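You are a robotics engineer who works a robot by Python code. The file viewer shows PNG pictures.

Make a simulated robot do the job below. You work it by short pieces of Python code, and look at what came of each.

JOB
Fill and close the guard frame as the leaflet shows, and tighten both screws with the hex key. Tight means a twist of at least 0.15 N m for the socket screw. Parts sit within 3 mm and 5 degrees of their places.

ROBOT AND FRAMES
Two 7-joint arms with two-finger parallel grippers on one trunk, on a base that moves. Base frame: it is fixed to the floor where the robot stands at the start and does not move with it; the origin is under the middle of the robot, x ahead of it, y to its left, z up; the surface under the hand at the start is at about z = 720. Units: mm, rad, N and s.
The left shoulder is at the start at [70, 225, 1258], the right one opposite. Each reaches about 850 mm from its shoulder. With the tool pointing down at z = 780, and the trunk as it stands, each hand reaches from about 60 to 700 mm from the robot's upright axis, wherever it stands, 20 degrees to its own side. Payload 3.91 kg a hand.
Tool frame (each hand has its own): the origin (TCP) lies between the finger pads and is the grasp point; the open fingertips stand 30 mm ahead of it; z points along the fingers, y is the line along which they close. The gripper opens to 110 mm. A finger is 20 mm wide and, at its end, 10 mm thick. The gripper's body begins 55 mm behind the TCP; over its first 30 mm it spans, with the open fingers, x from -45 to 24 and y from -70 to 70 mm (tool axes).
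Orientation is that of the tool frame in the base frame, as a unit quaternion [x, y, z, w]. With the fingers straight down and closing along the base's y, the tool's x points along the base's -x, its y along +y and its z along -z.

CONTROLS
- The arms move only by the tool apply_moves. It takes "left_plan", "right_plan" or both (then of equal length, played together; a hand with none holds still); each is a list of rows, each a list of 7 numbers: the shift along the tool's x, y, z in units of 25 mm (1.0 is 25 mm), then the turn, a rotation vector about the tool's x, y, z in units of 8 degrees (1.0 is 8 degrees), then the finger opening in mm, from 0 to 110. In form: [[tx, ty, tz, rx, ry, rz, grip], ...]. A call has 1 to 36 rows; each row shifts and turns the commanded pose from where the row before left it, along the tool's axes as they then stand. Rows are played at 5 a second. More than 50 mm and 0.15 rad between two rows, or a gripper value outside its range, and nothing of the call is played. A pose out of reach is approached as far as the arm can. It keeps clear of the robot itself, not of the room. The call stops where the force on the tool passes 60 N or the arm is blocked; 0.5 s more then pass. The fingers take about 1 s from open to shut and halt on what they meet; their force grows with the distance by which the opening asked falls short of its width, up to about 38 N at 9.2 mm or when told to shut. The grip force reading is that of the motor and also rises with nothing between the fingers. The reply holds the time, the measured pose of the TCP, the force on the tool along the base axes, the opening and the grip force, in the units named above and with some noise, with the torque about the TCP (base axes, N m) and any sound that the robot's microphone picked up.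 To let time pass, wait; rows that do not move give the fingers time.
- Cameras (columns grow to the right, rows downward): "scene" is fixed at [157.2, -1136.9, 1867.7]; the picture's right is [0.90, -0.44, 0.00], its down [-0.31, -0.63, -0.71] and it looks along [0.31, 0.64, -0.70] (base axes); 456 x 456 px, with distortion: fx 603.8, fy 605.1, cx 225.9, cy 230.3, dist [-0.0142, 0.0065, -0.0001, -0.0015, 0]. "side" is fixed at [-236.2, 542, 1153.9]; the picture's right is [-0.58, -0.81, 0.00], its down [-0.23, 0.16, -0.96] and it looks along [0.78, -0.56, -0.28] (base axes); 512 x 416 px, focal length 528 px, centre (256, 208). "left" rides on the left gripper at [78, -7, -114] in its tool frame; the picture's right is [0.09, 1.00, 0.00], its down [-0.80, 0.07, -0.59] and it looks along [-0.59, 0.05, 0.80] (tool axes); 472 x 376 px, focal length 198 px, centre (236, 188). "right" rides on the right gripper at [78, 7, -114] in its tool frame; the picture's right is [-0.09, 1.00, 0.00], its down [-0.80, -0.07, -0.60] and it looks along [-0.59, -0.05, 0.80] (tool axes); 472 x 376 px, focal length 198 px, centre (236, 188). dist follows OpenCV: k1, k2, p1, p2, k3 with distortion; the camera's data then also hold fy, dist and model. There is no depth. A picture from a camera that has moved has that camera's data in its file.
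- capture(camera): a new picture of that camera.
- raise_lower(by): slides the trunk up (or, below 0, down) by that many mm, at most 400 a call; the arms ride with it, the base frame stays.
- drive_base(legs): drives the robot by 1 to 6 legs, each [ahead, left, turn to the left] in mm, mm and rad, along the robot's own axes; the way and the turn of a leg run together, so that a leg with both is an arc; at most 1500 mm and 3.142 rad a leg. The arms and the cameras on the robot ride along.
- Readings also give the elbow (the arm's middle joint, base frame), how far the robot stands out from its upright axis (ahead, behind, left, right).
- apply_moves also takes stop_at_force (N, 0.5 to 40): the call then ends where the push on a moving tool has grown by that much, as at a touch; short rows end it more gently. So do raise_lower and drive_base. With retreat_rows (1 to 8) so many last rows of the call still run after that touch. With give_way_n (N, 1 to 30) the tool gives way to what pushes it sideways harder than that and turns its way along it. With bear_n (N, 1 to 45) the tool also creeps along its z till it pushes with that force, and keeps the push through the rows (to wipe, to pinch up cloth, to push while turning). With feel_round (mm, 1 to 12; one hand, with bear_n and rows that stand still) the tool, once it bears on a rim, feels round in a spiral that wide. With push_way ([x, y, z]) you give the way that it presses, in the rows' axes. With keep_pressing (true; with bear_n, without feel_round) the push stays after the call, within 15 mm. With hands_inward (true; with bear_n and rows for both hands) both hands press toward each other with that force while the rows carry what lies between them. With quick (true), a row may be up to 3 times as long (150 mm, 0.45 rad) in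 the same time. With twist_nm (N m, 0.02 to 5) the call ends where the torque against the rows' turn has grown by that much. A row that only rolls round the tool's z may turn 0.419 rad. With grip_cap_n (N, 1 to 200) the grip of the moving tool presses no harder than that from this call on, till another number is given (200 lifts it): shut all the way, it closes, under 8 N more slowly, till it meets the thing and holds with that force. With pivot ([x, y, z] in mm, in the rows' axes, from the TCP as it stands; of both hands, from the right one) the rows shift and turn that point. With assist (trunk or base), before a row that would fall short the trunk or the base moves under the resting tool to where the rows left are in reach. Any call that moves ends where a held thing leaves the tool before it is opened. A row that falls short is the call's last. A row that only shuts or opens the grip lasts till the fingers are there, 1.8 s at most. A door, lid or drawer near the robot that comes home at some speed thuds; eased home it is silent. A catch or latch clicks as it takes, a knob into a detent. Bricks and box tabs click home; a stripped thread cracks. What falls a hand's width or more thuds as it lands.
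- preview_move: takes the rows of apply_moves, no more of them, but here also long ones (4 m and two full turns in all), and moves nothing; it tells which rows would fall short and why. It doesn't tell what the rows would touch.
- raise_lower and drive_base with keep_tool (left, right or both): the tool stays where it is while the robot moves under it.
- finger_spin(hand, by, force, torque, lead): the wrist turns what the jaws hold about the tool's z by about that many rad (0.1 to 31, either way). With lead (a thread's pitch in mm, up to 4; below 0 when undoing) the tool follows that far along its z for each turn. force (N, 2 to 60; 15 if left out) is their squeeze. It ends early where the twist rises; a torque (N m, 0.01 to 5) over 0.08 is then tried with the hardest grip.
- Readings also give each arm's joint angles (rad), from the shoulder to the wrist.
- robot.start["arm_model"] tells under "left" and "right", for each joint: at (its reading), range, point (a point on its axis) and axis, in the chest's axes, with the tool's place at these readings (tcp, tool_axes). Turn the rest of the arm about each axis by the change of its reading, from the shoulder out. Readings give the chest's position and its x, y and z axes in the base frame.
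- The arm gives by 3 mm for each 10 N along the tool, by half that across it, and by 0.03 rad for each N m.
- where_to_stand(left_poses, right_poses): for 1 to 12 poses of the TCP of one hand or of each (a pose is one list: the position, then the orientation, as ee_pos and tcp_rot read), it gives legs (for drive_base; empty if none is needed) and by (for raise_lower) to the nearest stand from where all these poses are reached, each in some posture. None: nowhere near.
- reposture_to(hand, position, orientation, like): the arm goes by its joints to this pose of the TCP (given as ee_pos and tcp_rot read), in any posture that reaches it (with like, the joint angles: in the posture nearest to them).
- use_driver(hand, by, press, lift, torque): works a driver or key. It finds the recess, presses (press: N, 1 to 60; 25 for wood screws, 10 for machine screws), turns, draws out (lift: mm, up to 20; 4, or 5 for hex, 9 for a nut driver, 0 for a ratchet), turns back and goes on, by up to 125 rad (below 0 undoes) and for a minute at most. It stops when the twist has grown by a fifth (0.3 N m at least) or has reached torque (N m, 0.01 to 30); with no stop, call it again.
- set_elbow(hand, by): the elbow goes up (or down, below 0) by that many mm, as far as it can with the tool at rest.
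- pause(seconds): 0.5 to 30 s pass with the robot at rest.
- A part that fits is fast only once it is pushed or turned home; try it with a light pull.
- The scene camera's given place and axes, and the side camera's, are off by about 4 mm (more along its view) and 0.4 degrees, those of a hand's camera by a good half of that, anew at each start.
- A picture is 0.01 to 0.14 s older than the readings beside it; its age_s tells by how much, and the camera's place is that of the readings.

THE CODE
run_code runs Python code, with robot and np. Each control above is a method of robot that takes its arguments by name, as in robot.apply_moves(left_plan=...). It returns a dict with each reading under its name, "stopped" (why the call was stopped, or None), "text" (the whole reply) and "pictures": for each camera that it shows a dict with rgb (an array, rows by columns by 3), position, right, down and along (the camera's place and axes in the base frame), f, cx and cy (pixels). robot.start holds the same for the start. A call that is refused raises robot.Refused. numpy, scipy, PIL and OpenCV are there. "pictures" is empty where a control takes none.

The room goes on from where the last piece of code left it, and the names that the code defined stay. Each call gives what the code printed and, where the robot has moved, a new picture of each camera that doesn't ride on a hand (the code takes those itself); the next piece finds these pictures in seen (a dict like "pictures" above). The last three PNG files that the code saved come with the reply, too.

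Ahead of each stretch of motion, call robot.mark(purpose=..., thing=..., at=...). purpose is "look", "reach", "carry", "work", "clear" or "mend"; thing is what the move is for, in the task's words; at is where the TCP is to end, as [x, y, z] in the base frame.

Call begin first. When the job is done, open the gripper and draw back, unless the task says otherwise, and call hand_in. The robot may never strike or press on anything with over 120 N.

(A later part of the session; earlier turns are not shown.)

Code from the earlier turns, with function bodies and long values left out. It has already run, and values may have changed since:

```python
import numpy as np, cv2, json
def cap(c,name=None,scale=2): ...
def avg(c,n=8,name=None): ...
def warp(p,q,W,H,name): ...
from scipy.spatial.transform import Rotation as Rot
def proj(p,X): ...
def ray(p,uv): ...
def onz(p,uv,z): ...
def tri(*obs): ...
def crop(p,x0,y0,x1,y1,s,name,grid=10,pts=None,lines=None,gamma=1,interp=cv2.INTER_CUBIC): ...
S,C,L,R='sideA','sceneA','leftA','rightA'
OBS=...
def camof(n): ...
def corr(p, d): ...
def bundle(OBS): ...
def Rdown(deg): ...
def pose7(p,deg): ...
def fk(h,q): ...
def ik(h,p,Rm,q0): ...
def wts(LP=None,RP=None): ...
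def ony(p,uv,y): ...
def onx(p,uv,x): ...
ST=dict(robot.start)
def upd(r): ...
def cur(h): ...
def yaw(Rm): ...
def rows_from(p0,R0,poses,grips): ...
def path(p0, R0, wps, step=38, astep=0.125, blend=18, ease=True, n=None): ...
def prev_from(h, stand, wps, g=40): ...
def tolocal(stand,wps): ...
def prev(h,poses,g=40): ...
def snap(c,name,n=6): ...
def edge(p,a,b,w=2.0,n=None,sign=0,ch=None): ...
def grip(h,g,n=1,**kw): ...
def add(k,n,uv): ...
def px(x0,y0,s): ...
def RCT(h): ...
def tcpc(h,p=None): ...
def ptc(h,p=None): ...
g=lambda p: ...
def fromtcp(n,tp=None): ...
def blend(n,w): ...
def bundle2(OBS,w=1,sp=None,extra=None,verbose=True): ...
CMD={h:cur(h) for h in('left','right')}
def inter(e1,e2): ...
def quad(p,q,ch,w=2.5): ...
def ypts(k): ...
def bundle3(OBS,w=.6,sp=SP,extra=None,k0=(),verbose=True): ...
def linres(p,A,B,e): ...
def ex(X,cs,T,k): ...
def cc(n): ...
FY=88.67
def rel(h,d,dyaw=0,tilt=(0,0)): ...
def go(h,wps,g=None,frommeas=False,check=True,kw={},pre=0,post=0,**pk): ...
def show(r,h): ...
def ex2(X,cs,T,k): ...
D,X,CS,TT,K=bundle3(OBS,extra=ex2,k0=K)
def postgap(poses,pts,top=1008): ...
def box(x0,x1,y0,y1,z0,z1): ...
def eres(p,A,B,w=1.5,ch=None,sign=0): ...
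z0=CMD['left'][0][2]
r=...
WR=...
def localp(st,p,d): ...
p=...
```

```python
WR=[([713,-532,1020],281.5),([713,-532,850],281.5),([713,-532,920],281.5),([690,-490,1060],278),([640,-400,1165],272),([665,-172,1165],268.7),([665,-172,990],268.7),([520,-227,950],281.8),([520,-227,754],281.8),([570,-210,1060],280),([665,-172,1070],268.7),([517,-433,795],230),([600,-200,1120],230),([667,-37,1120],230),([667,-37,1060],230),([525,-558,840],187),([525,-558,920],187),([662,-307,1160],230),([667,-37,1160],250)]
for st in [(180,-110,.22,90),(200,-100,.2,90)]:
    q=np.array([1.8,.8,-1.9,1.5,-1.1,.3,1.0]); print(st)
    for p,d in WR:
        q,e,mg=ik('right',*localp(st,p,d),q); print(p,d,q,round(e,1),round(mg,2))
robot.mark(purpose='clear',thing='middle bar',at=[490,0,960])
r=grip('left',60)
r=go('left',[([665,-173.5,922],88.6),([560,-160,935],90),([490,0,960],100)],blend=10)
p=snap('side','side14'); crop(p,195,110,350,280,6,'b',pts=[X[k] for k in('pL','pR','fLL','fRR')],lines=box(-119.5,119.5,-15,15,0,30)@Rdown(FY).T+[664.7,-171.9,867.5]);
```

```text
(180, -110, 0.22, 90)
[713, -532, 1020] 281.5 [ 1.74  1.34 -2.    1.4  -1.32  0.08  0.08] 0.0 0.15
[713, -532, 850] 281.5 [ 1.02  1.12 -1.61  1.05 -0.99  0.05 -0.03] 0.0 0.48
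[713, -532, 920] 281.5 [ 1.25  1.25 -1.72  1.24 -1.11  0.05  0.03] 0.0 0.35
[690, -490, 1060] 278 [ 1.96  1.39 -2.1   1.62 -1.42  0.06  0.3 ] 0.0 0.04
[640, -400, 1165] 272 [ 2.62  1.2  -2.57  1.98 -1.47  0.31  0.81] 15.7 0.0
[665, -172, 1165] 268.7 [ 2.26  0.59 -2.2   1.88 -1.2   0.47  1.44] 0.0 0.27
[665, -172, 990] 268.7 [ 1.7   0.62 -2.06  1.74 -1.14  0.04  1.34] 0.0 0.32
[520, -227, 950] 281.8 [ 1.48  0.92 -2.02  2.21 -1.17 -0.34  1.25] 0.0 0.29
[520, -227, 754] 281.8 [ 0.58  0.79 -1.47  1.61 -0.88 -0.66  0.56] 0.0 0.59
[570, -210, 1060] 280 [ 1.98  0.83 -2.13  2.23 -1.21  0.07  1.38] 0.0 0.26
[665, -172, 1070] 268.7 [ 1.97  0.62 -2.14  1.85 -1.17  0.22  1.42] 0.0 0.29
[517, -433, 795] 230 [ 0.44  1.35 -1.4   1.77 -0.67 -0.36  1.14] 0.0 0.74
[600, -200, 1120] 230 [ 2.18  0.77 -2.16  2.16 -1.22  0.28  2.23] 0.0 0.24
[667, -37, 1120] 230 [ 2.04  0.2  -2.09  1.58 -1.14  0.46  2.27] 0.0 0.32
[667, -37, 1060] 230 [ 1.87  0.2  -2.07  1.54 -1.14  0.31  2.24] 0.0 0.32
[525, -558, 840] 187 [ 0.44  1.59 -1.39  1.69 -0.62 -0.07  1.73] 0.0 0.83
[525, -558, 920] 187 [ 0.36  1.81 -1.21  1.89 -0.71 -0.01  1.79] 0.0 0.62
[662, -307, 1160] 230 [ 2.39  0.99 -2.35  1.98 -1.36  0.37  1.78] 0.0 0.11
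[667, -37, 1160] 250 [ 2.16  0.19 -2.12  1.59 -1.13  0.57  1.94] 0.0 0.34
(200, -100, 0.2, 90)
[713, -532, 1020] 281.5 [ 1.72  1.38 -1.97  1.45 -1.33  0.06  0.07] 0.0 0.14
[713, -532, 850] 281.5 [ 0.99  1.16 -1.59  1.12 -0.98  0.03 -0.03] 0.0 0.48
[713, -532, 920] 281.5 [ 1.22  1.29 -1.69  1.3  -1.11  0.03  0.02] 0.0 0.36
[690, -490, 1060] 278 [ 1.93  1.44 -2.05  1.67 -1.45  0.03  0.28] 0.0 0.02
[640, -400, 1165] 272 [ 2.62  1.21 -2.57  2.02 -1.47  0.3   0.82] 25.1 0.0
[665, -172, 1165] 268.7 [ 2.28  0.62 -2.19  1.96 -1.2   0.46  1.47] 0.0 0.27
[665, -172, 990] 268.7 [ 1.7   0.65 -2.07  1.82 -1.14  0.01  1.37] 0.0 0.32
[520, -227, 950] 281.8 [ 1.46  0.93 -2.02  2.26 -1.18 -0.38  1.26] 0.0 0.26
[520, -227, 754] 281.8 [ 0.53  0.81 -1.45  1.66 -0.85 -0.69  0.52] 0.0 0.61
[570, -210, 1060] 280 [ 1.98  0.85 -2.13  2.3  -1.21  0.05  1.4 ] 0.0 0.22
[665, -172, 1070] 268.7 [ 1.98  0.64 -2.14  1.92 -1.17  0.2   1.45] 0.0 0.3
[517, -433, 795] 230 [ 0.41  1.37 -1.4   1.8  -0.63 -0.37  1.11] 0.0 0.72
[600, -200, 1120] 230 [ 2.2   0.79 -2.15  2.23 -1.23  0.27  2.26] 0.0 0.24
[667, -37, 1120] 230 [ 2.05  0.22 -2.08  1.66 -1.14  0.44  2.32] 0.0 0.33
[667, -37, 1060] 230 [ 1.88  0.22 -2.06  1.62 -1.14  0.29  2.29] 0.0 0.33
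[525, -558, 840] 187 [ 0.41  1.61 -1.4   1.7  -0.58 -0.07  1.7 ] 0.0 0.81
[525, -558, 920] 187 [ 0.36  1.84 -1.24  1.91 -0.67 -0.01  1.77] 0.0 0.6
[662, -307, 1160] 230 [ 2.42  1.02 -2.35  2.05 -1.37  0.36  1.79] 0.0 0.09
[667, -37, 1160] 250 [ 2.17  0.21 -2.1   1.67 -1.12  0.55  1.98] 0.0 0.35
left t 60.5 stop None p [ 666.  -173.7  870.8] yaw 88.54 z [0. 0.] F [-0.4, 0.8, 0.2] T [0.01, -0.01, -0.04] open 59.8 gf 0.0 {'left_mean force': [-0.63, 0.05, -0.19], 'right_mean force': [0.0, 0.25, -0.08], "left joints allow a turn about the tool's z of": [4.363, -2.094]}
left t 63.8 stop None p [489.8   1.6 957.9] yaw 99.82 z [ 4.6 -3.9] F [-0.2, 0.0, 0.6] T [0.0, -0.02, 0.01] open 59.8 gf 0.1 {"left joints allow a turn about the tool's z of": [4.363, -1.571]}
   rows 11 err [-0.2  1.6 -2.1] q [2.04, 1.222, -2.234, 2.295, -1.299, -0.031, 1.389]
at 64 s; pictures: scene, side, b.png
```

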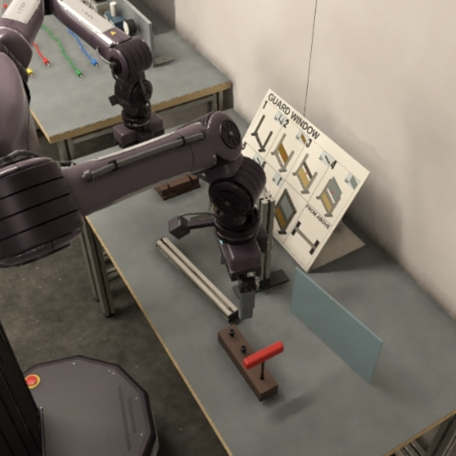

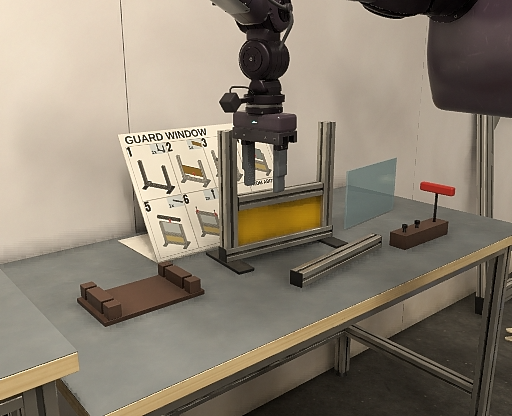

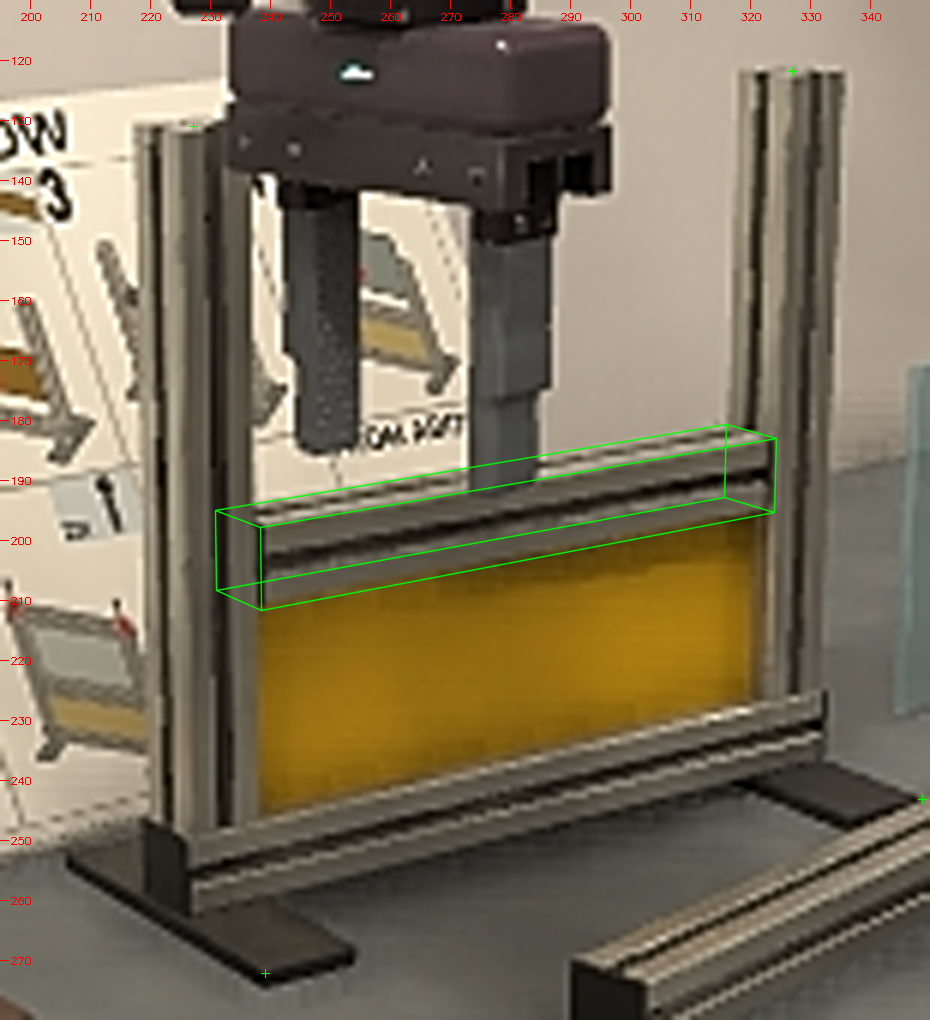

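```python
robot.mark(purpose='reach',thing='clear panel',at=[713,-532,850])
r=upd(robot.raise_lower(by=110)); show(r,'right')
r=upd(robot.drive_base(legs=[[62.5,85,.45]])); show(r,'right'); show(r,'left'); print(r['robot x, y, heading'],r['chest position'],r['chest axes'],r['right_joint angles'])
CMD={h:cur(h) for h in('left','right')}
p=snap('right','right15'); ptc('right'); snap('left','left15'); snap('scene','scene15'); snap('side','side15')
crop(p,0,0,472,230,3,'a',pts=list(X.values()),grid=20);
crop(p,60,0,270,170,7,'b'); crop(p,220,0,420,200,7,'c');
```

```text
right t 65.7 stop None p [ 452.  -573.4 1241.4] yaw 168.52 z [-3.8  2.4] F [-0.4, -0.2, -0.2] T [-0.02, 0.01, -0.01] open 110.0 gf 0.1 {}
right t 68.0 stop None p [ 636.9 -294.3 1242.5] yaw 194.48 z [-2.  -0.3] F [0.3, 0.3, 0.7] T [0.0, -0.02, 0.02] open 110.0 gf 0.0 {}
left t 68.0 stop None p [ 423.   237.7 1068.2] yaw 125.64 z [-0.9 -1.8] F [0.9, -0.2, -0.2] T [0.01, -0.03, -0.03] open 59.8 gf 0.1 {}
[160.7, -114.8, 0.249] [163.9, -112.4, 1365.4] [[0.9684, 0.2494, -0.0036], [-0.2494, 0.9684, -0.0011], [0.0032, 0.0019, 1.0]] [-0.319, 2.361, 0.452, 2.058, -1.176, 0.644, 2.503]
  by camera [ 637.74 -294.41 1242.8 ] yaw 194.32 z [-3.7 -1.2]
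at 68 s; pictures: scene, side, a.png, b.png, c.png
```

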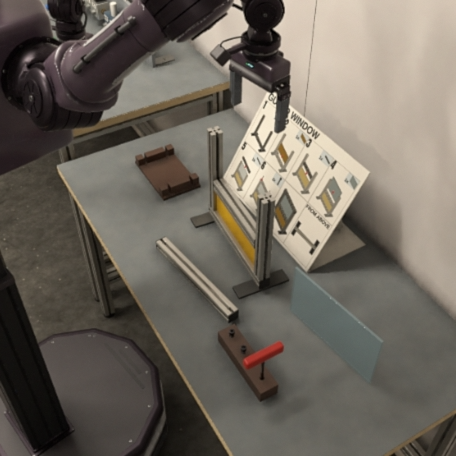

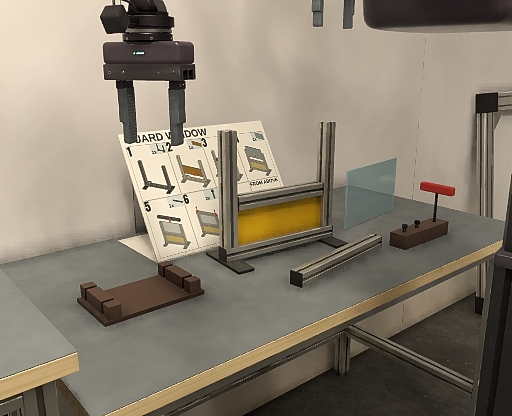

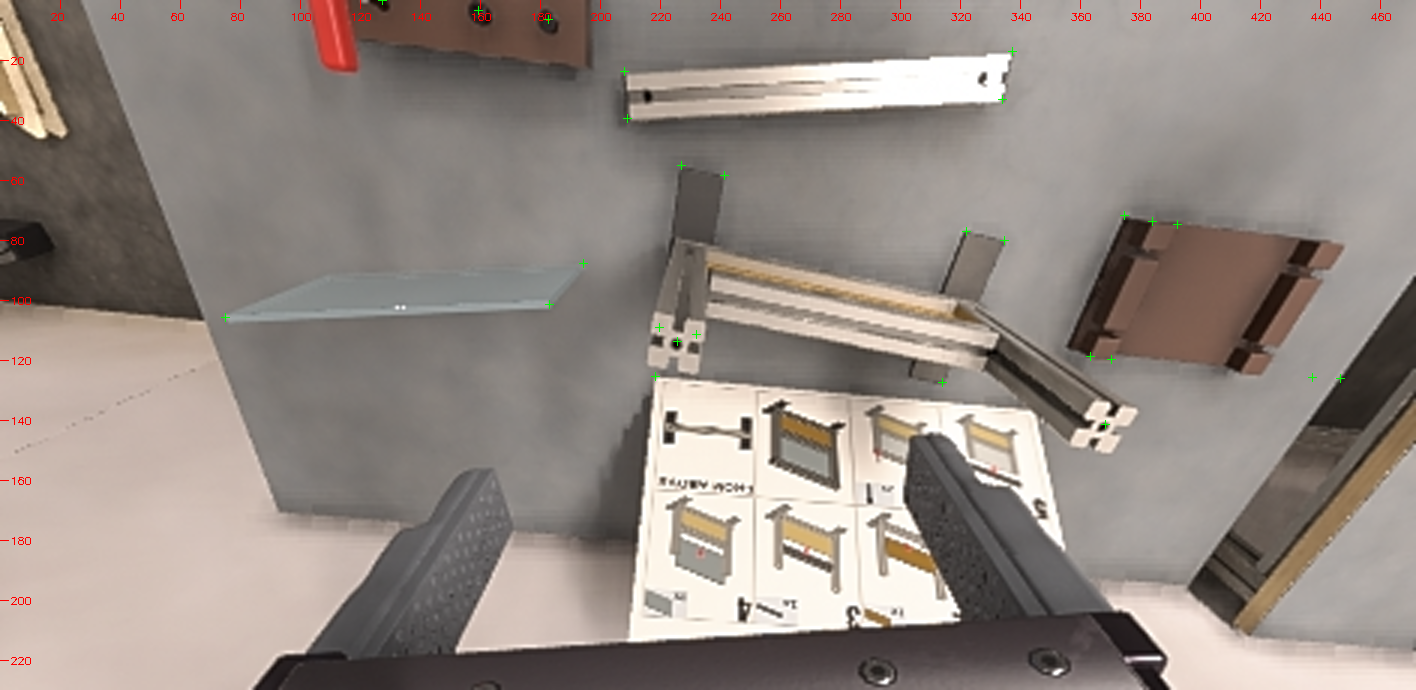

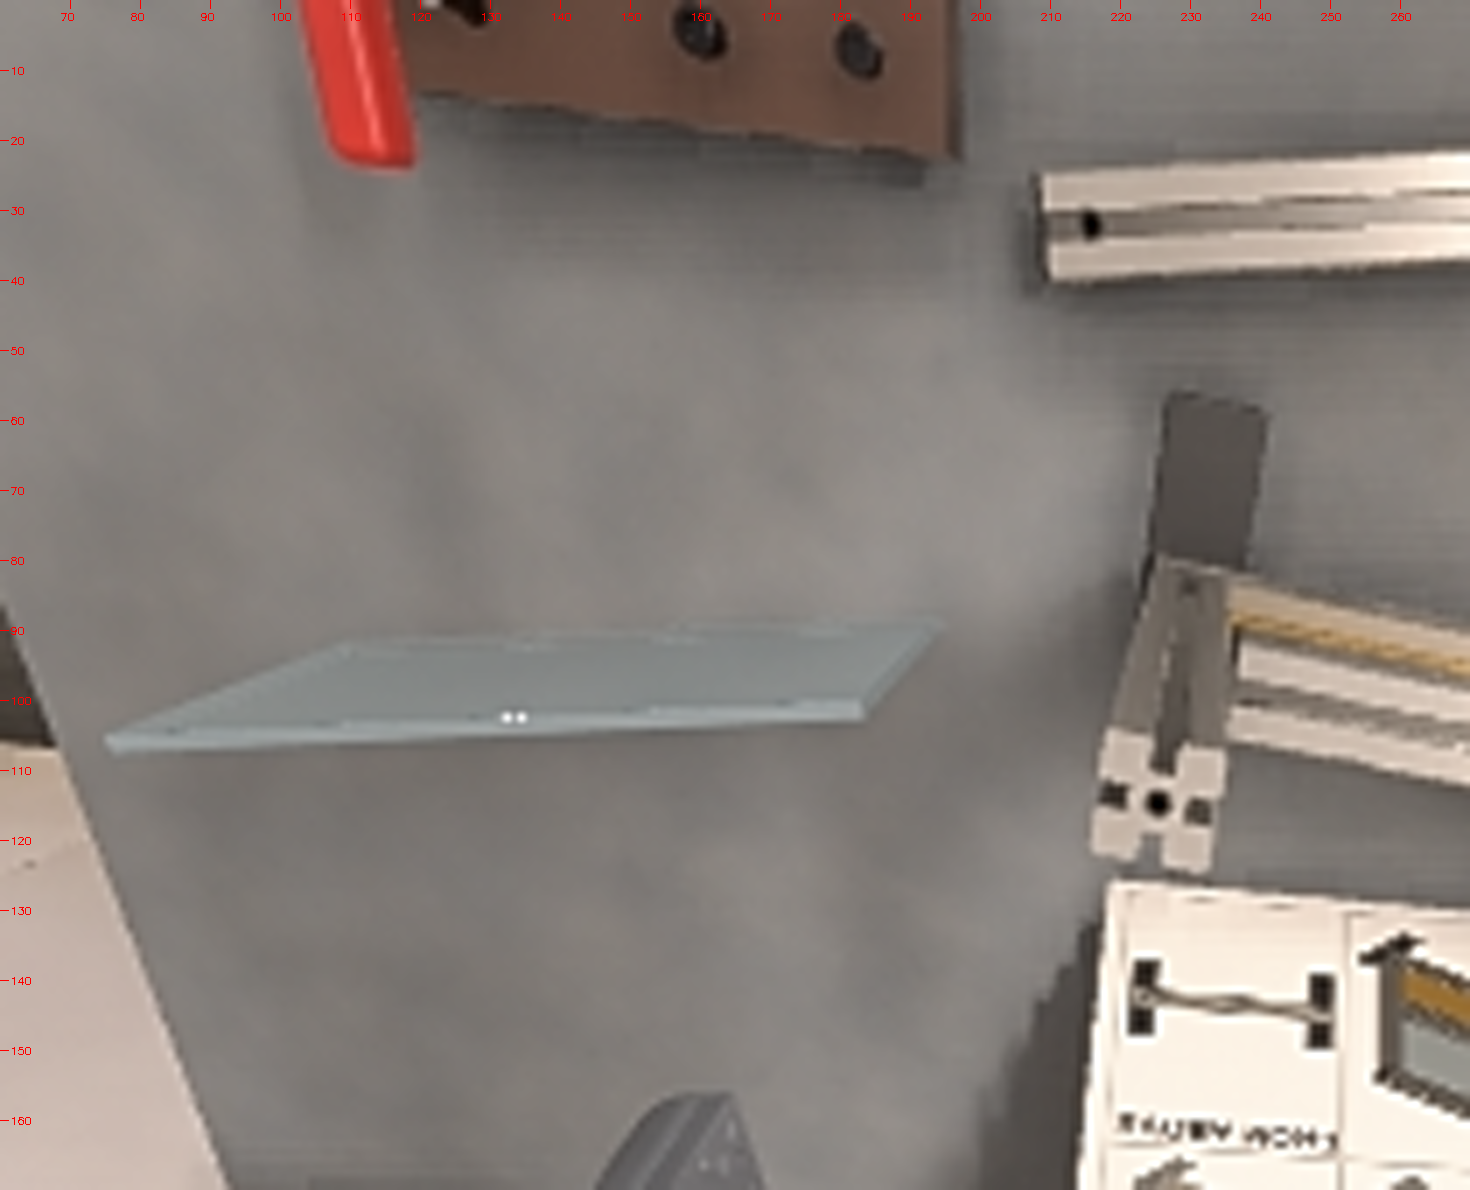

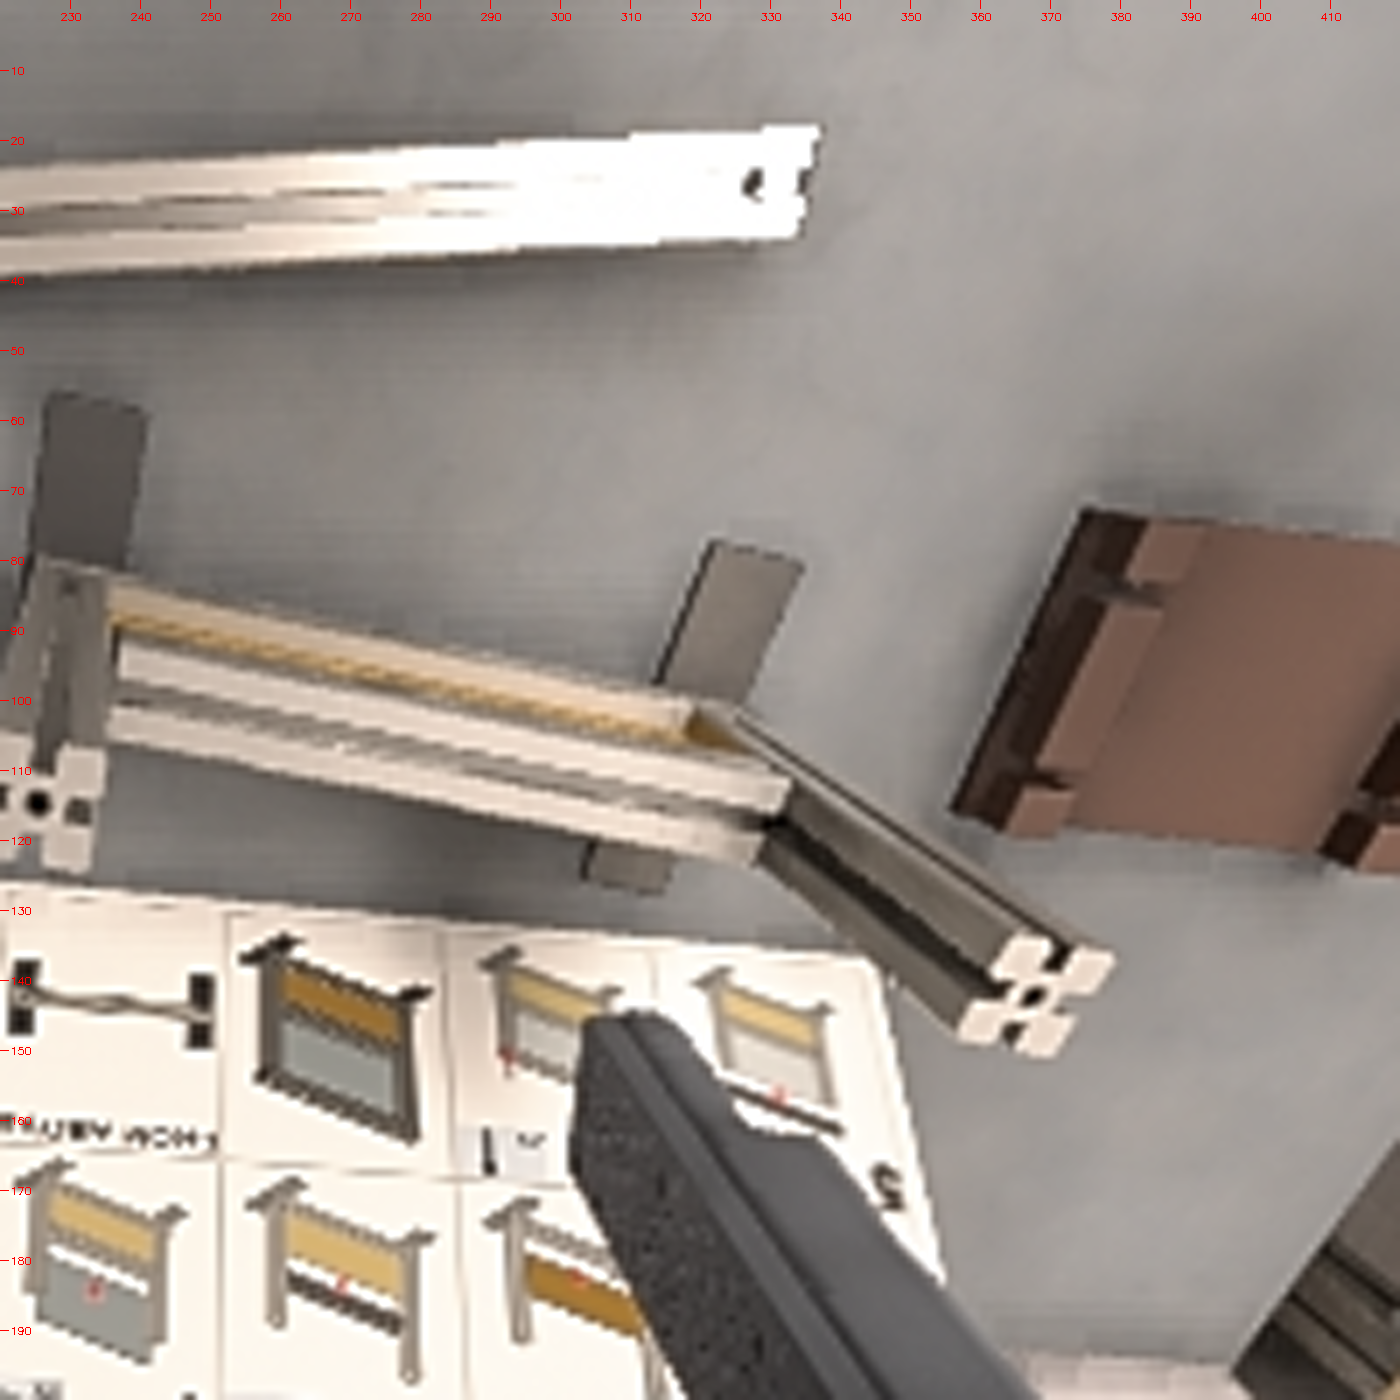

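```python
n='right15'; f=px(60,0,7)
add('pR',n,f(1158,803)); add('cTL',n,f(862,709)); add('cTR',n,f(108,747)); add('cBL',n,f(943,619)); add('tRF',n,f(1039,174)); add('tRB',n,f(1046,282)); add('fRR',n,f(1166,391)); add('fRL',n,f(1269,409)); add('lfR',n,f(1109,881)); add('s1',n,f(855,48)); add('s2',n,f(695,27)); add('hR',n,f(1091,225))
f=px(220,0,7)
add('pL',n,f(1035,995)); add('fLL',n,f(805,564)); add('fLR',n,f(714,542)); add('fLB',n,f(662,895)); add('tLF',n,f(823,124)); add('tLB',n,f(800,237)); add('r1',n,f(1082,505)); add('r5',n,f(1002,836)); add('r4',n,f(1056,839)); add('r2',n,f(1148,521)); add('hL',n,f(756,184))
add('hL','left6',(125+171/8,273/8)); add('hR','left5',(130+601/8,40+696/8))
add('cTL','right4',(258,201.5)); 
import time; t=time.time()
f=px(0,0,3); n='right4'; del OBS['cTL'][n]
D,X,CS,TT,K=bundle3(OBS,extra=ex2,k0=K); print(time.time()-t)
for a,b in [('pL','pR'),('cTL','cTR'),('tLF','tRF'),('tLB','tRB'),('hL','hR')]:
    d=X[a]-X[b]; print(a,b,X[a],X[b],np.linalg.norm(d).round(1),np.degrees(np.arctan2(d[1],d[0])).round(2),(X[a]+X[b])/2)
def chest(): return np.array(ST['chest position']),np.array(ST['chest axes']).T
def ikb(h,p,d,q0):
    c,A=chest(); return ik(h,A.T@(np.array(p,float)-c),A.T@(Rdown(d) if np.isscalar(d) else d),np.array(q0))
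def fkb(h,q):
    c,A=chest(); a,Rm,pts=fk(h,q); return A@a+c,A@Rm,pts@A.T+c
q1,e,mg=ikb('right',[718,-555,1030],281.5,[1.7,1.3,-2,1.4,-1.3,.1,.1]); print(q1,e,mg)
q0=np.array(ST['right_joint angles'])
for s in np.linspace(0,1,7):
    a,Rm,pts=fkb('right',q0+(q1-q0)*s); print(a,Rm[:,2],pts[3])
```

```text
cost 97.5 rms 0.24999209326912356
[[ 0.93  1.04 -0.37  0.51  0.08  0.54]
 [-0.29  0.09 -0.37 -0.39  0.01 -0.11]
 [-0.22 -0.13 -0.03 -0.36  1.31 -0.3 ]
 [ 0.88  0.29 -0.46 -0.12  0.27 -0.51]]
left1 [ 0.6   0.43 -0.4   0.28 -0.17  0.12] fit-reading [ 0.36 -0.   -0.8 ] fit-cam [0.06 0.44 0.8 ]
left2 [ 0.76  0.81  1.48  0.32 -0.42  0.51] fit-reading [-0.02  0.28  0.57] fit-cam [0.78 0.39 0.62]
left3 [-0.94  0.31  0.02  0.05  0.57  0.35] fit-reading [ 0.13 -0.2  -0.02] fit-cam [-1.13  0.61  0.06]
left4 [-0.13 -0.87 -0.17  0.13  0.67 -0.38] fit-reading [-0.13 -0.44  0.07] fit-cam [ 0.06 -0.21 -0.28]
left5 [ 0.75 -1.75 -0.01 -0.72 -0.66  0.16] fit-reading [ 0.62 -0.41 -0.04] fit-cam [-0.18 -1.13  0.05]
left6 [-0.51  0.16 -0.39 -0.55  0.79 -0.24] fit-reading [ 0.03 -0.37 -0.01] fit-cam [-0.55  0.72 -0.37]
left8 [-0.08 -0.12 -0.57  0.7   0.2  -1.19] fit-reading [-0.17  0.01 -0.69] fit-cam [ 0.17 -0.14  0.47]
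leftA [-0.28  0.46  0.41  0.15  0.13  0.57] fit-reading [-0.29  0.25 -0.1 ] fit-cam [0.15 0.08 0.56]
right15 [-0.69 -0.01 -0.49 -0.43  0.58 -0.02] fit-reading [ 0.06 -0.05 -0.08] fit-cam [-0.78  0.06 -0.38]
rightA [ 0.71  0.05  0.62  0.18 -0.69  0.16] fit-reading [0.59 0.26 0.35] fit-cam [-0.17 -0.34  0.09]
2.7856993675231934
pL pR [ 667.78  -37.12 1007.43] [ 662.06 -307.07 1007.39] 270.0 88.79 [ 664.92 -172.1  1007.41]
cTL cTR [ 688.39 -407.88  873.79] [ 740.08 -654.23  874.55] 251.7 101.85 [ 714.24 -531.06  874.17]
tLF tRF [475.25 -80.63 749.31] [ 537.52 -376.78  749.27] 302.6 101.87 [ 506.39 -228.71  749.29]
tLB tRB [504.43 -74.79 749.3 ] [ 566.79 -371.87  749.31] 303.6 101.86 [ 535.61 -223.33  749.3 ]
hL hR [493.31 -94.51 747.89] [ 548.14 -357.32  746.04] 268.5 101.78 [ 520.73 -225.91  746.97]
[ 1.68  1.33 -1.98  1.25 -1.3   0.12 -0.01] 0.02484912886712881 0.16953266233132913
[ 633.85 -294.25 1243.47] [ 0. -0. -1.] [ 416.79 -489.59 1569.09]
[ 673.05 -415.43 1261.62] [ 0.15  0.07 -0.99] [ 360.28 -544.5  1541.46]
[ 674.59 -510.07 1228.78] [ 0.21  0.15 -0.97] [ 327.21 -583.81 1488.74]
[ 668.89 -552.94 1158.1 ] [ 0.2   0.21 -0.96] [ 325.01 -603.98 1428.47]
[ 672.47 -551.63 1083.61] [ 0.13  0.25 -0.96] [ 351.44 -605.29 1379.78]
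[ 688.52 -539.92 1034.58] [ 0.05  0.19 -0.98] [ 395.56 -591.45 1357.57]
[ 718.01 -554.98 1030.  ] [ 0.  0. -1.] [ 441.37 -568.26 1368.69]
at 68 s; pictures: none, as the robot has not moved
```

```python
r=upd(robot.reposture_to(hand='right',position=[719,-554,1030],orientation=list(Rot.from_matrix(Rdown(281.85)).as_quat()),like=[float(x) for x in q1])); show(r,'right'); print(r['right_joint angles'],r['chest position'])
CMD['right']=(np.array([719,-554,1030.]),Rdown(281.85))
p=snap('right','right16'); ptc('right'); snap('scene','scene16'); snap('side','side16')
crop(p,0,0,472,230,3,'a',pts=list(X.values()),grid=20); crop(p,170,0,370,225,6,'b');
```

```text
right t 73.0 stop None p [ 718.5 -553.5 1031. ] yaw 281.77 z [-4.1 -1.8] F [0.2, 0.6, -0.4] T [0.04, -0.01, 0.0] open 110.0 gf 0.1 {}
[1.635, 1.346, -1.897, 1.276, -1.323, 0.087, -0.016] [163.9, -116.5, 1365.7]
  by camera [ 718.6  -552.9  1030.06] yaw 281.77 z [-3.6 -2.3]
at 73 s; pictures: scene, side, a.png, b.png
```

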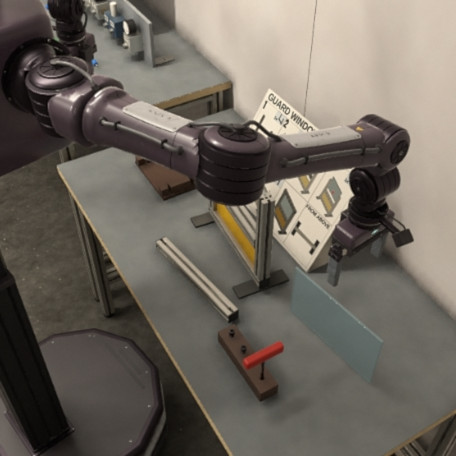

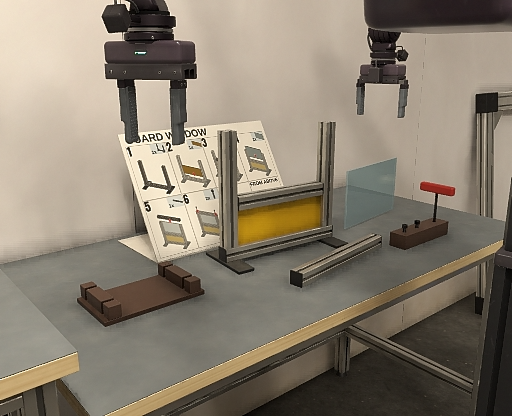

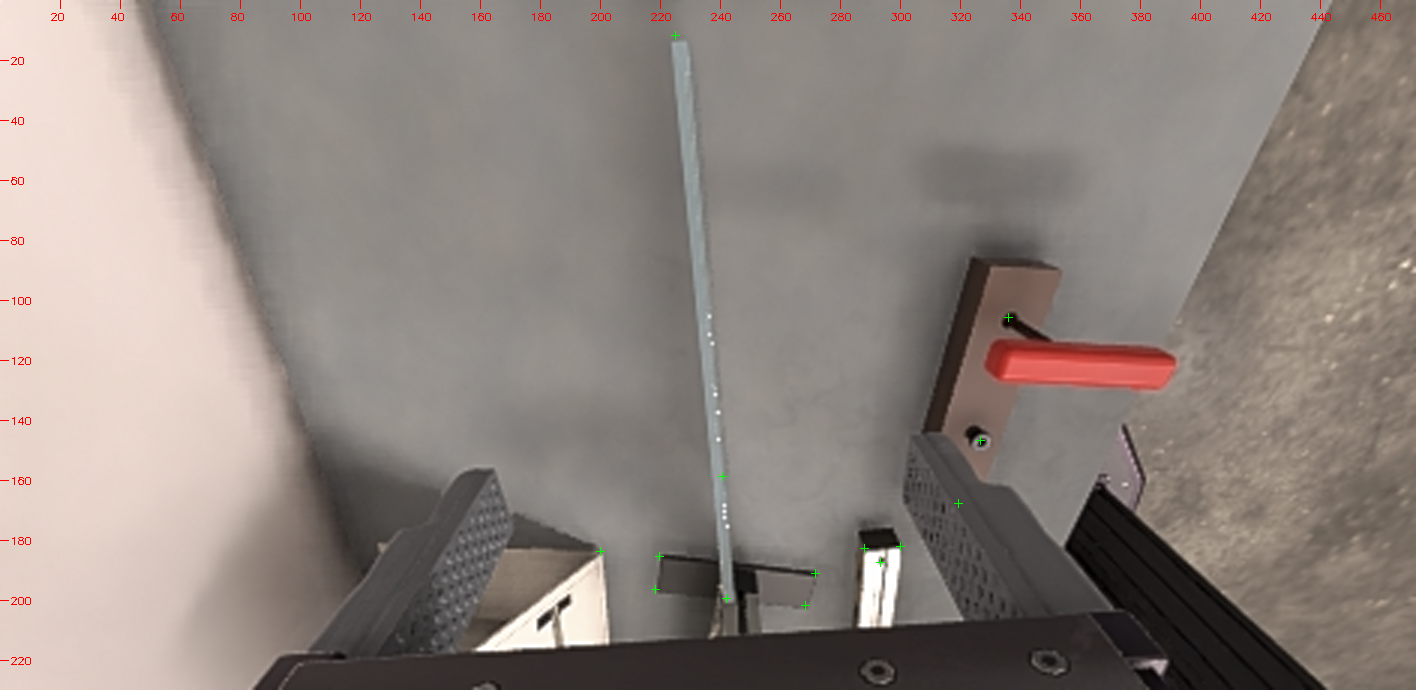

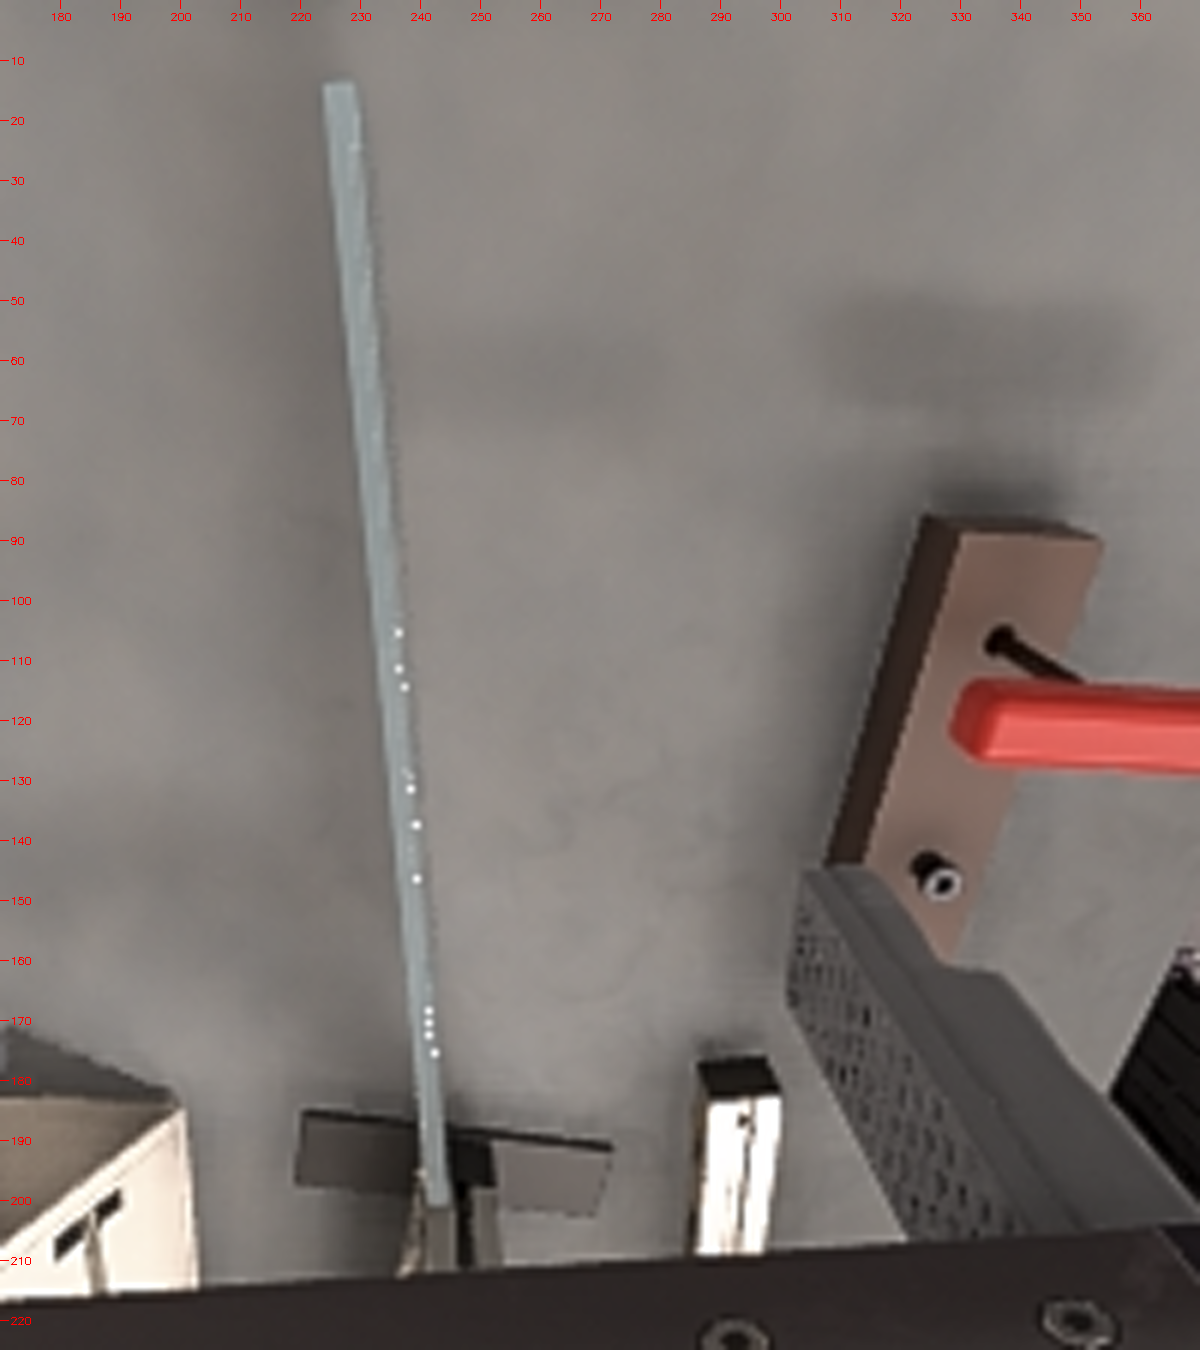

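```python
n='right16'; f=px(170,0,6)
add('cTR',n,f(338,82)); add('cTL',n,f(437,1205)); add('fRB2',n,f(301,1116)); add('fRB1',n,f(294,1184)); add('fRR',n,f(613,1151)); add('fRL',n,f(592,1216)); add('tRB',n,f(706,1097)); add('tRF',n,f(782,1093)); add('s2',n,f(942,885)); add('kb',n,f(1000,640)); add('lfR',n,f(184,1103))
def ex3(X,cs,T,k): return np.r_[ex2(X,cs,T,k),(X['cTL'][2]-X['cTR'][2])/.2,(X['hL'][2]-X['hR'][2])/.3,(X['s1'][2]-X['s2'][2])/.3]
D,X,CS,TT,K=bundle3(OBS,extra=ex3,k0=K)
for a,b in [('pL','pR'),('cTL','cTR'),('tLF','tRF'),('tLB','tRB'),('hL','hR'),('s1','s2')]:
    d=X[a]-X[b]; print(a,b,X[a],X[b],np.linalg.norm(d).round(1),np.degrees(np.arctan2(d[1],d[0])).round(2),(X[a]+X[b])/2)
m=(X['cTL']+X['cTR'])/2; d=X['cTR']-X['cTL']; cy=np.degrees(np.arctan2(d[1],d[0]))%360
assert np.linalg.norm(m-[714,-531,874])<3
r=go('right',[([m[0],m[1],935],cy),([m[0],m[1],854],cy)],g=lambda n:list(np.interp(np.arange(n),[0,n-3],[80,22])),step=34,blend=10,post=1)
ptc('right'); p=snap('right','right17'); crop(p,0,0,472,230,3,'a',pts=list(X.values()),grid=20);
```

```text
cost 104.2 rms 0.25074751898632813
[[ 0.73  0.94 -0.31  0.55  0.22  0.52]
 [-0.47  0.11 -0.04 -0.33  0.01 -0.04]
 [-0.17  0.02 -0.14 -0.29  1.03 -0.2 ]
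 [ 0.72  0.04 -0.57 -0.02  0.33 -0.24]]
left1 [ 0.64  0.47 -0.26  0.3  -0.27  0.15] fit-reading [ 0.37  0.01 -0.75] fit-cam [0.08 0.45 0.86]
left2 [ 0.77  0.92  1.83  0.28 -0.54  0.48] fit-reading [-0.01  0.32  0.72] fit-cam [0.79 0.43 0.76]
left3 [-0.94  0.26 -0.06 -0.    0.57  0.33] fit-reading [ 0.12 -0.22 -0.05] fit-cam [-1.13  0.59  0.03]
left4 [-0.34 -0.91 -0.22  0.09  0.83 -0.41] fit-reading [-0.21 -0.45  0.05] fit-cam [-0.02 -0.22 -0.3 ]
left5 [ 0.29 -1.78  0.02 -0.66 -0.36  0.11] fit-reading [ 0.43 -0.42 -0.03] fit-cam [-0.36 -1.14  0.06]
left6 [-0.83  0.05 -0.38 -0.6   1.08 -0.32] fit-reading [-0.1  -0.42 -0.01] fit-cam [-0.68  0.67 -0.37]
left8 [-0.06 -0.24 -0.58  0.69  0.22 -1.17] fit-reading [-0.16 -0.04 -0.7 ] fit-cam [ 0.18 -0.18  0.47]
leftA [-0.36  0.68  0.3   0.45  0.27  0.69] fit-reading [-0.32  0.34 -0.15] fit-cam [0.12 0.16 0.52]
right15 [-0.53  0.2  -0.43 -0.28  0.43 -0.14] fit-reading [ 0.13  0.04 -0.05] fit-cam [-0.72  0.14 -0.35]
right16 [ 0.49 -0.42 -0.24 -0.39 -0.24 -0.05] fit-reading [ 0.24  0.07 -0.47] fit-cam [ 0.14 -0.52  0.47]
rightA [ 1.12  0.24  0.84  0.31 -1.11  0.29] fit-reading [0.75 0.33 0.44] fit-cam [-0.01 -0.26  0.18]
pL pR [ 667.48  -37.14 1007.85] [ 661.57 -307.05 1007.82] 270.0 88.75 [ 664.52 -172.1  1007.83]
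cTL cTR [ 687.21 -407.36  875.15] [ 738.92 -653.61  875.17] 251.6 101.86 [ 713.07 -530.49  875.16]
tLF tRF [474.95 -80.51 749.87] [ 537.06 -376.64  749.83] 302.6 101.85 [ 506.01 -228.57  749.85]
tLB tRB [504.11 -74.67 749.86] [ 566.43 -371.72  749.85] 303.5 101.85 [ 535.27 -223.19  749.86]
hL hR [492.87 -94.33 748.03] [ 547.65 -356.78  748.02] 268.1 101.79 [ 520.26 -225.56  748.03]
s1 s2 [ 517.5  -431.97  771.67] [ 520.78 -481.56  771.69] 49.7 93.79 [ 519.14 -456.76  771.68]
right t 75.0 stop None p [ 712.6 -531.1  853.7] yaw 281.61 z [ 1.5 -1.3] F [0.1, 0.0, -0.3] T [0.0, 0.01, 0.01] open 22.0 gf 0.0 {"right joints allow a turn about the tool's z of": [3.142, -3.316]}
   rows 8 err [-0.47 -0.61 -0.3 ] q [1.206, 1.084, -1.988, 1.037, -0.831, 0.194, 0.115]
  by camera [ 713.69 -530.7   853.79] yaw 281.62 z [ 2.4 -2.4]
at 75 s; pictures: scene, side, a.png
```

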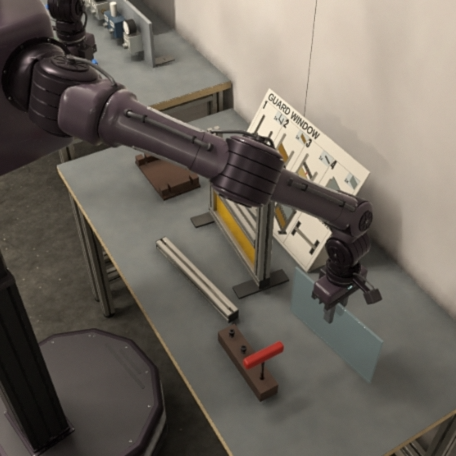

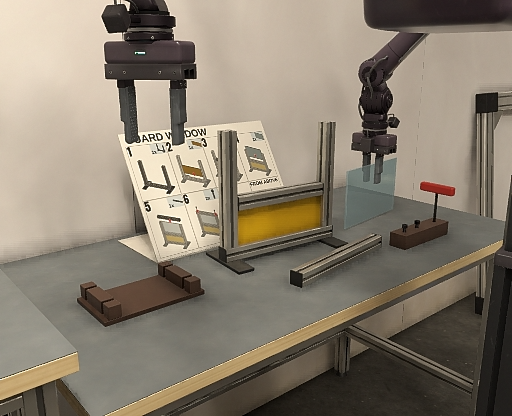

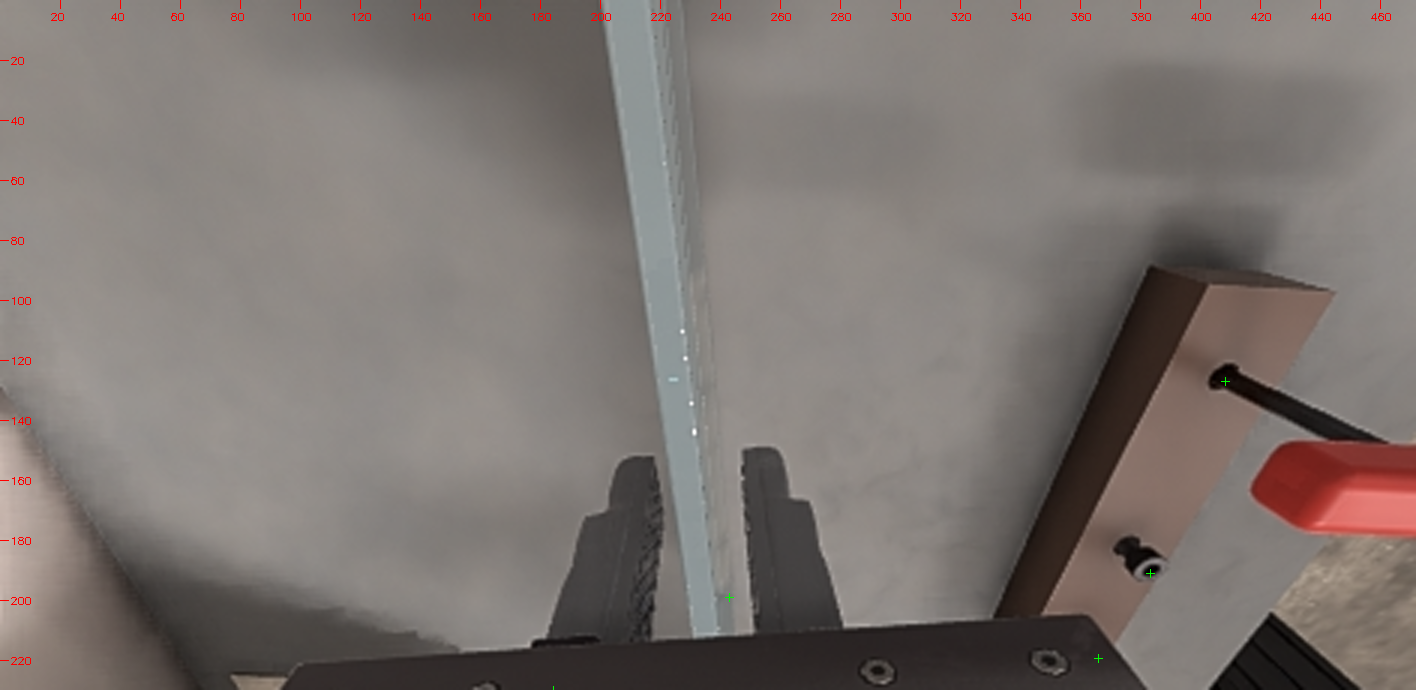

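```python
r=grip('right',0); ptc('right'); snap('right','right18'); snap('side','side18'); snap('scene','scene18')
panpts=[[x,0,z] for x in np.linspace(-126,126,15) for z in np.linspace(0,134,6)]
a=CMD['right'][0]
END=[([664.6,-172.2,1172],268.67),([664.6,-172.2,1150],268.67)]
WW=[[([a[0],a[1],910],cy),([700,-490,1172],275)]+END,[([a[0],a[1],900],cy),([620,-470,1000],272),([610,-260,1172],269)]+END,[([a[0],a[1],900],cy),([715,-480,1080],274),([705,-300,1172],269)]+END]
for W in WW:
    ps=path(*CMD['right'],W,blend=10); print(len(ps),postgap(path(*CMD['right'],W,n=150,blend=10)[:-6],panpts),prev('right',ps+tolocal(None,[([664.7,-172,990],268.7),([664.7,-172,1070],268.7),([520,-227,1000],281.8),([520,-227,754],281.8),([667,-37,1100],230)])))
crop(cc('right18'),0,0,472,230,3,'a',pts=list(X.values()),grid=20);
```

```text
right t 75.9 stop None p [ 712.1 -530.6  853.7] yaw 281.61 z [ 0.3 -2.8] F [0.1, 0.4, -0.5] T [0.0, 0.0, 0.03] open 5.6 gf 37.9 {'left_mean force': [-0.03, 0.24, 0.06], 'right_mean force': [0.03, -0.09, 0.14], "right joints allow a turn about the tool's z of": [3.142, -3.316]}
  by camera [ 713.19 -530.24  853.74] yaw 281.65 z [ 1.9 -1.9]
20 26.496557954854325 right hand would fall short: row 9, 10, 11 (row 9: joint 3, 5 at its end (1 is at the shoulder); short by 5.0 mm and 0.0 rad; another posture of the arm reaches the last pose; with assist the robot looks for a place from which the rows are in reach)
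18 25.247305327543017 every row is in reach
18 25.226888197198832 every row is in reach
at 76 s; pictures: scene, side, a.png
```

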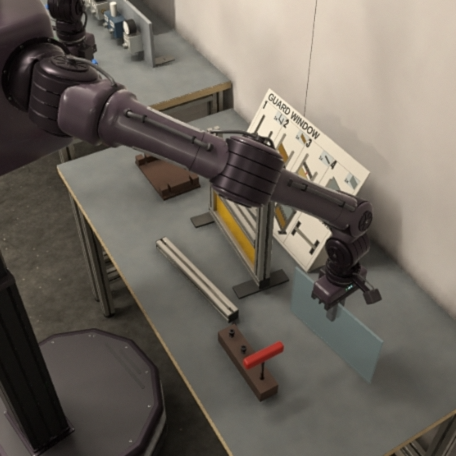

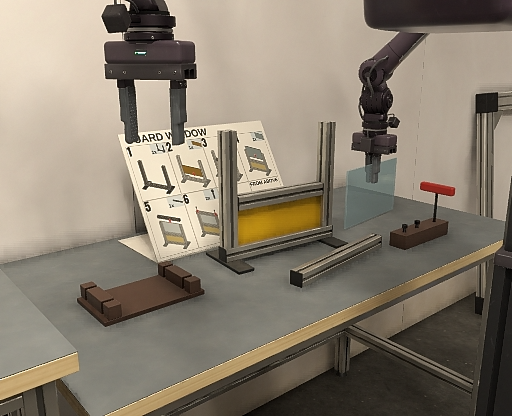

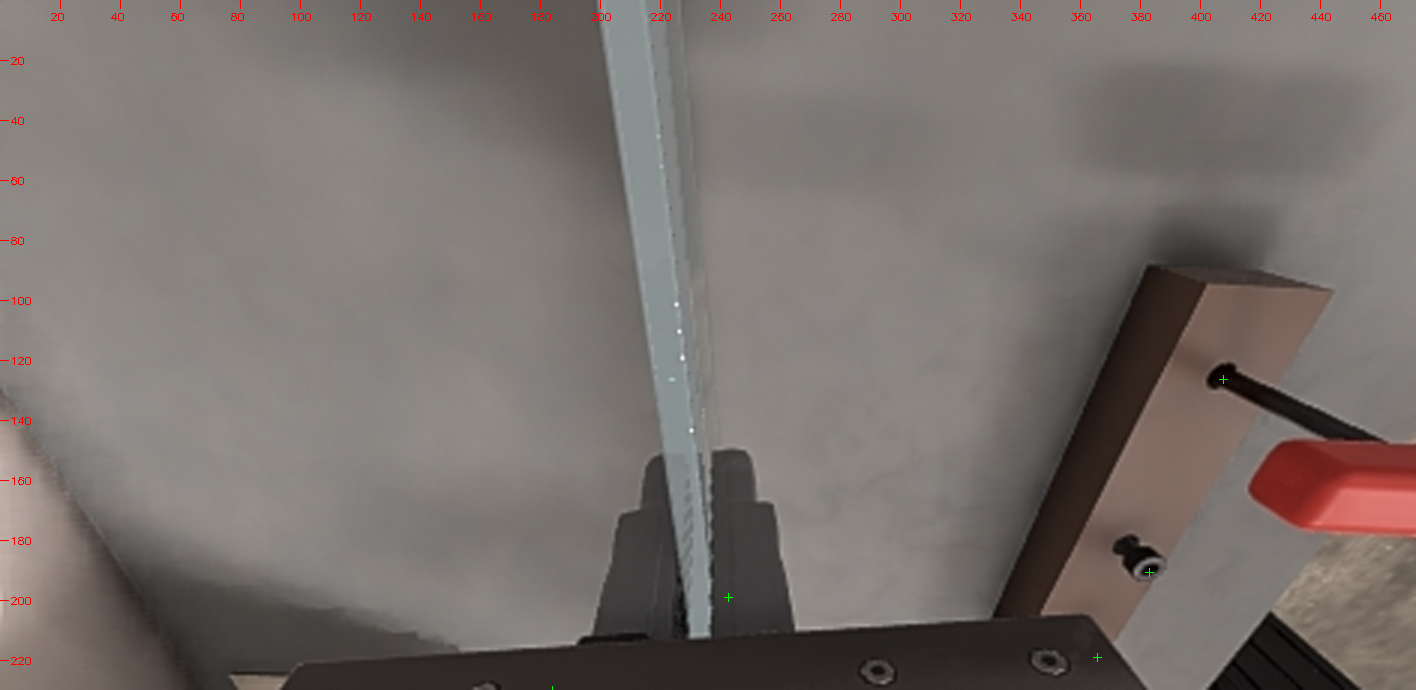

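```python
robot.mark(purpose='carry',thing='clear panel',at=[664.6,-172.2,994])
r=go('right',[([a[0],a[1],900],cy),([620,-470,1005],272),([614,-290,1170],268.7)],blend=14,post=1)
p=snap('right','right19'); ptc('right'); snap('scene','scene19'); snap('side','side19')
crop(p,0,0,472,230,3,'a',pts=list(X.values()),grid=20); crop(p,140,0,340,200,7,'b');
crop(cc('right18'),330,75,472,220,8,'c');
```

```text
right t 79.9 stop None p [ 613.3 -288.5 1169.9] yaw 268.86 z [-5.6  5.7] F [-0.3, 0.4, -2.7] T [0.02, -0.02, -0.03] open 5.6 gf 38.1 {"right joints allow a turn about the tool's z of": [1.745, -4.189]}
   rows 15 err [-0.7  1.5 -0.1] q [2.335, 1.096, -2.217, 2.149, -1.433, 0.302, 1.236]
  by camera [ 614.09 -288.68 1171.6 ] yaw 268.79 z [-4.   4.3]
at 80 s; pictures: scene, side, a.png, b.png, c.png
```

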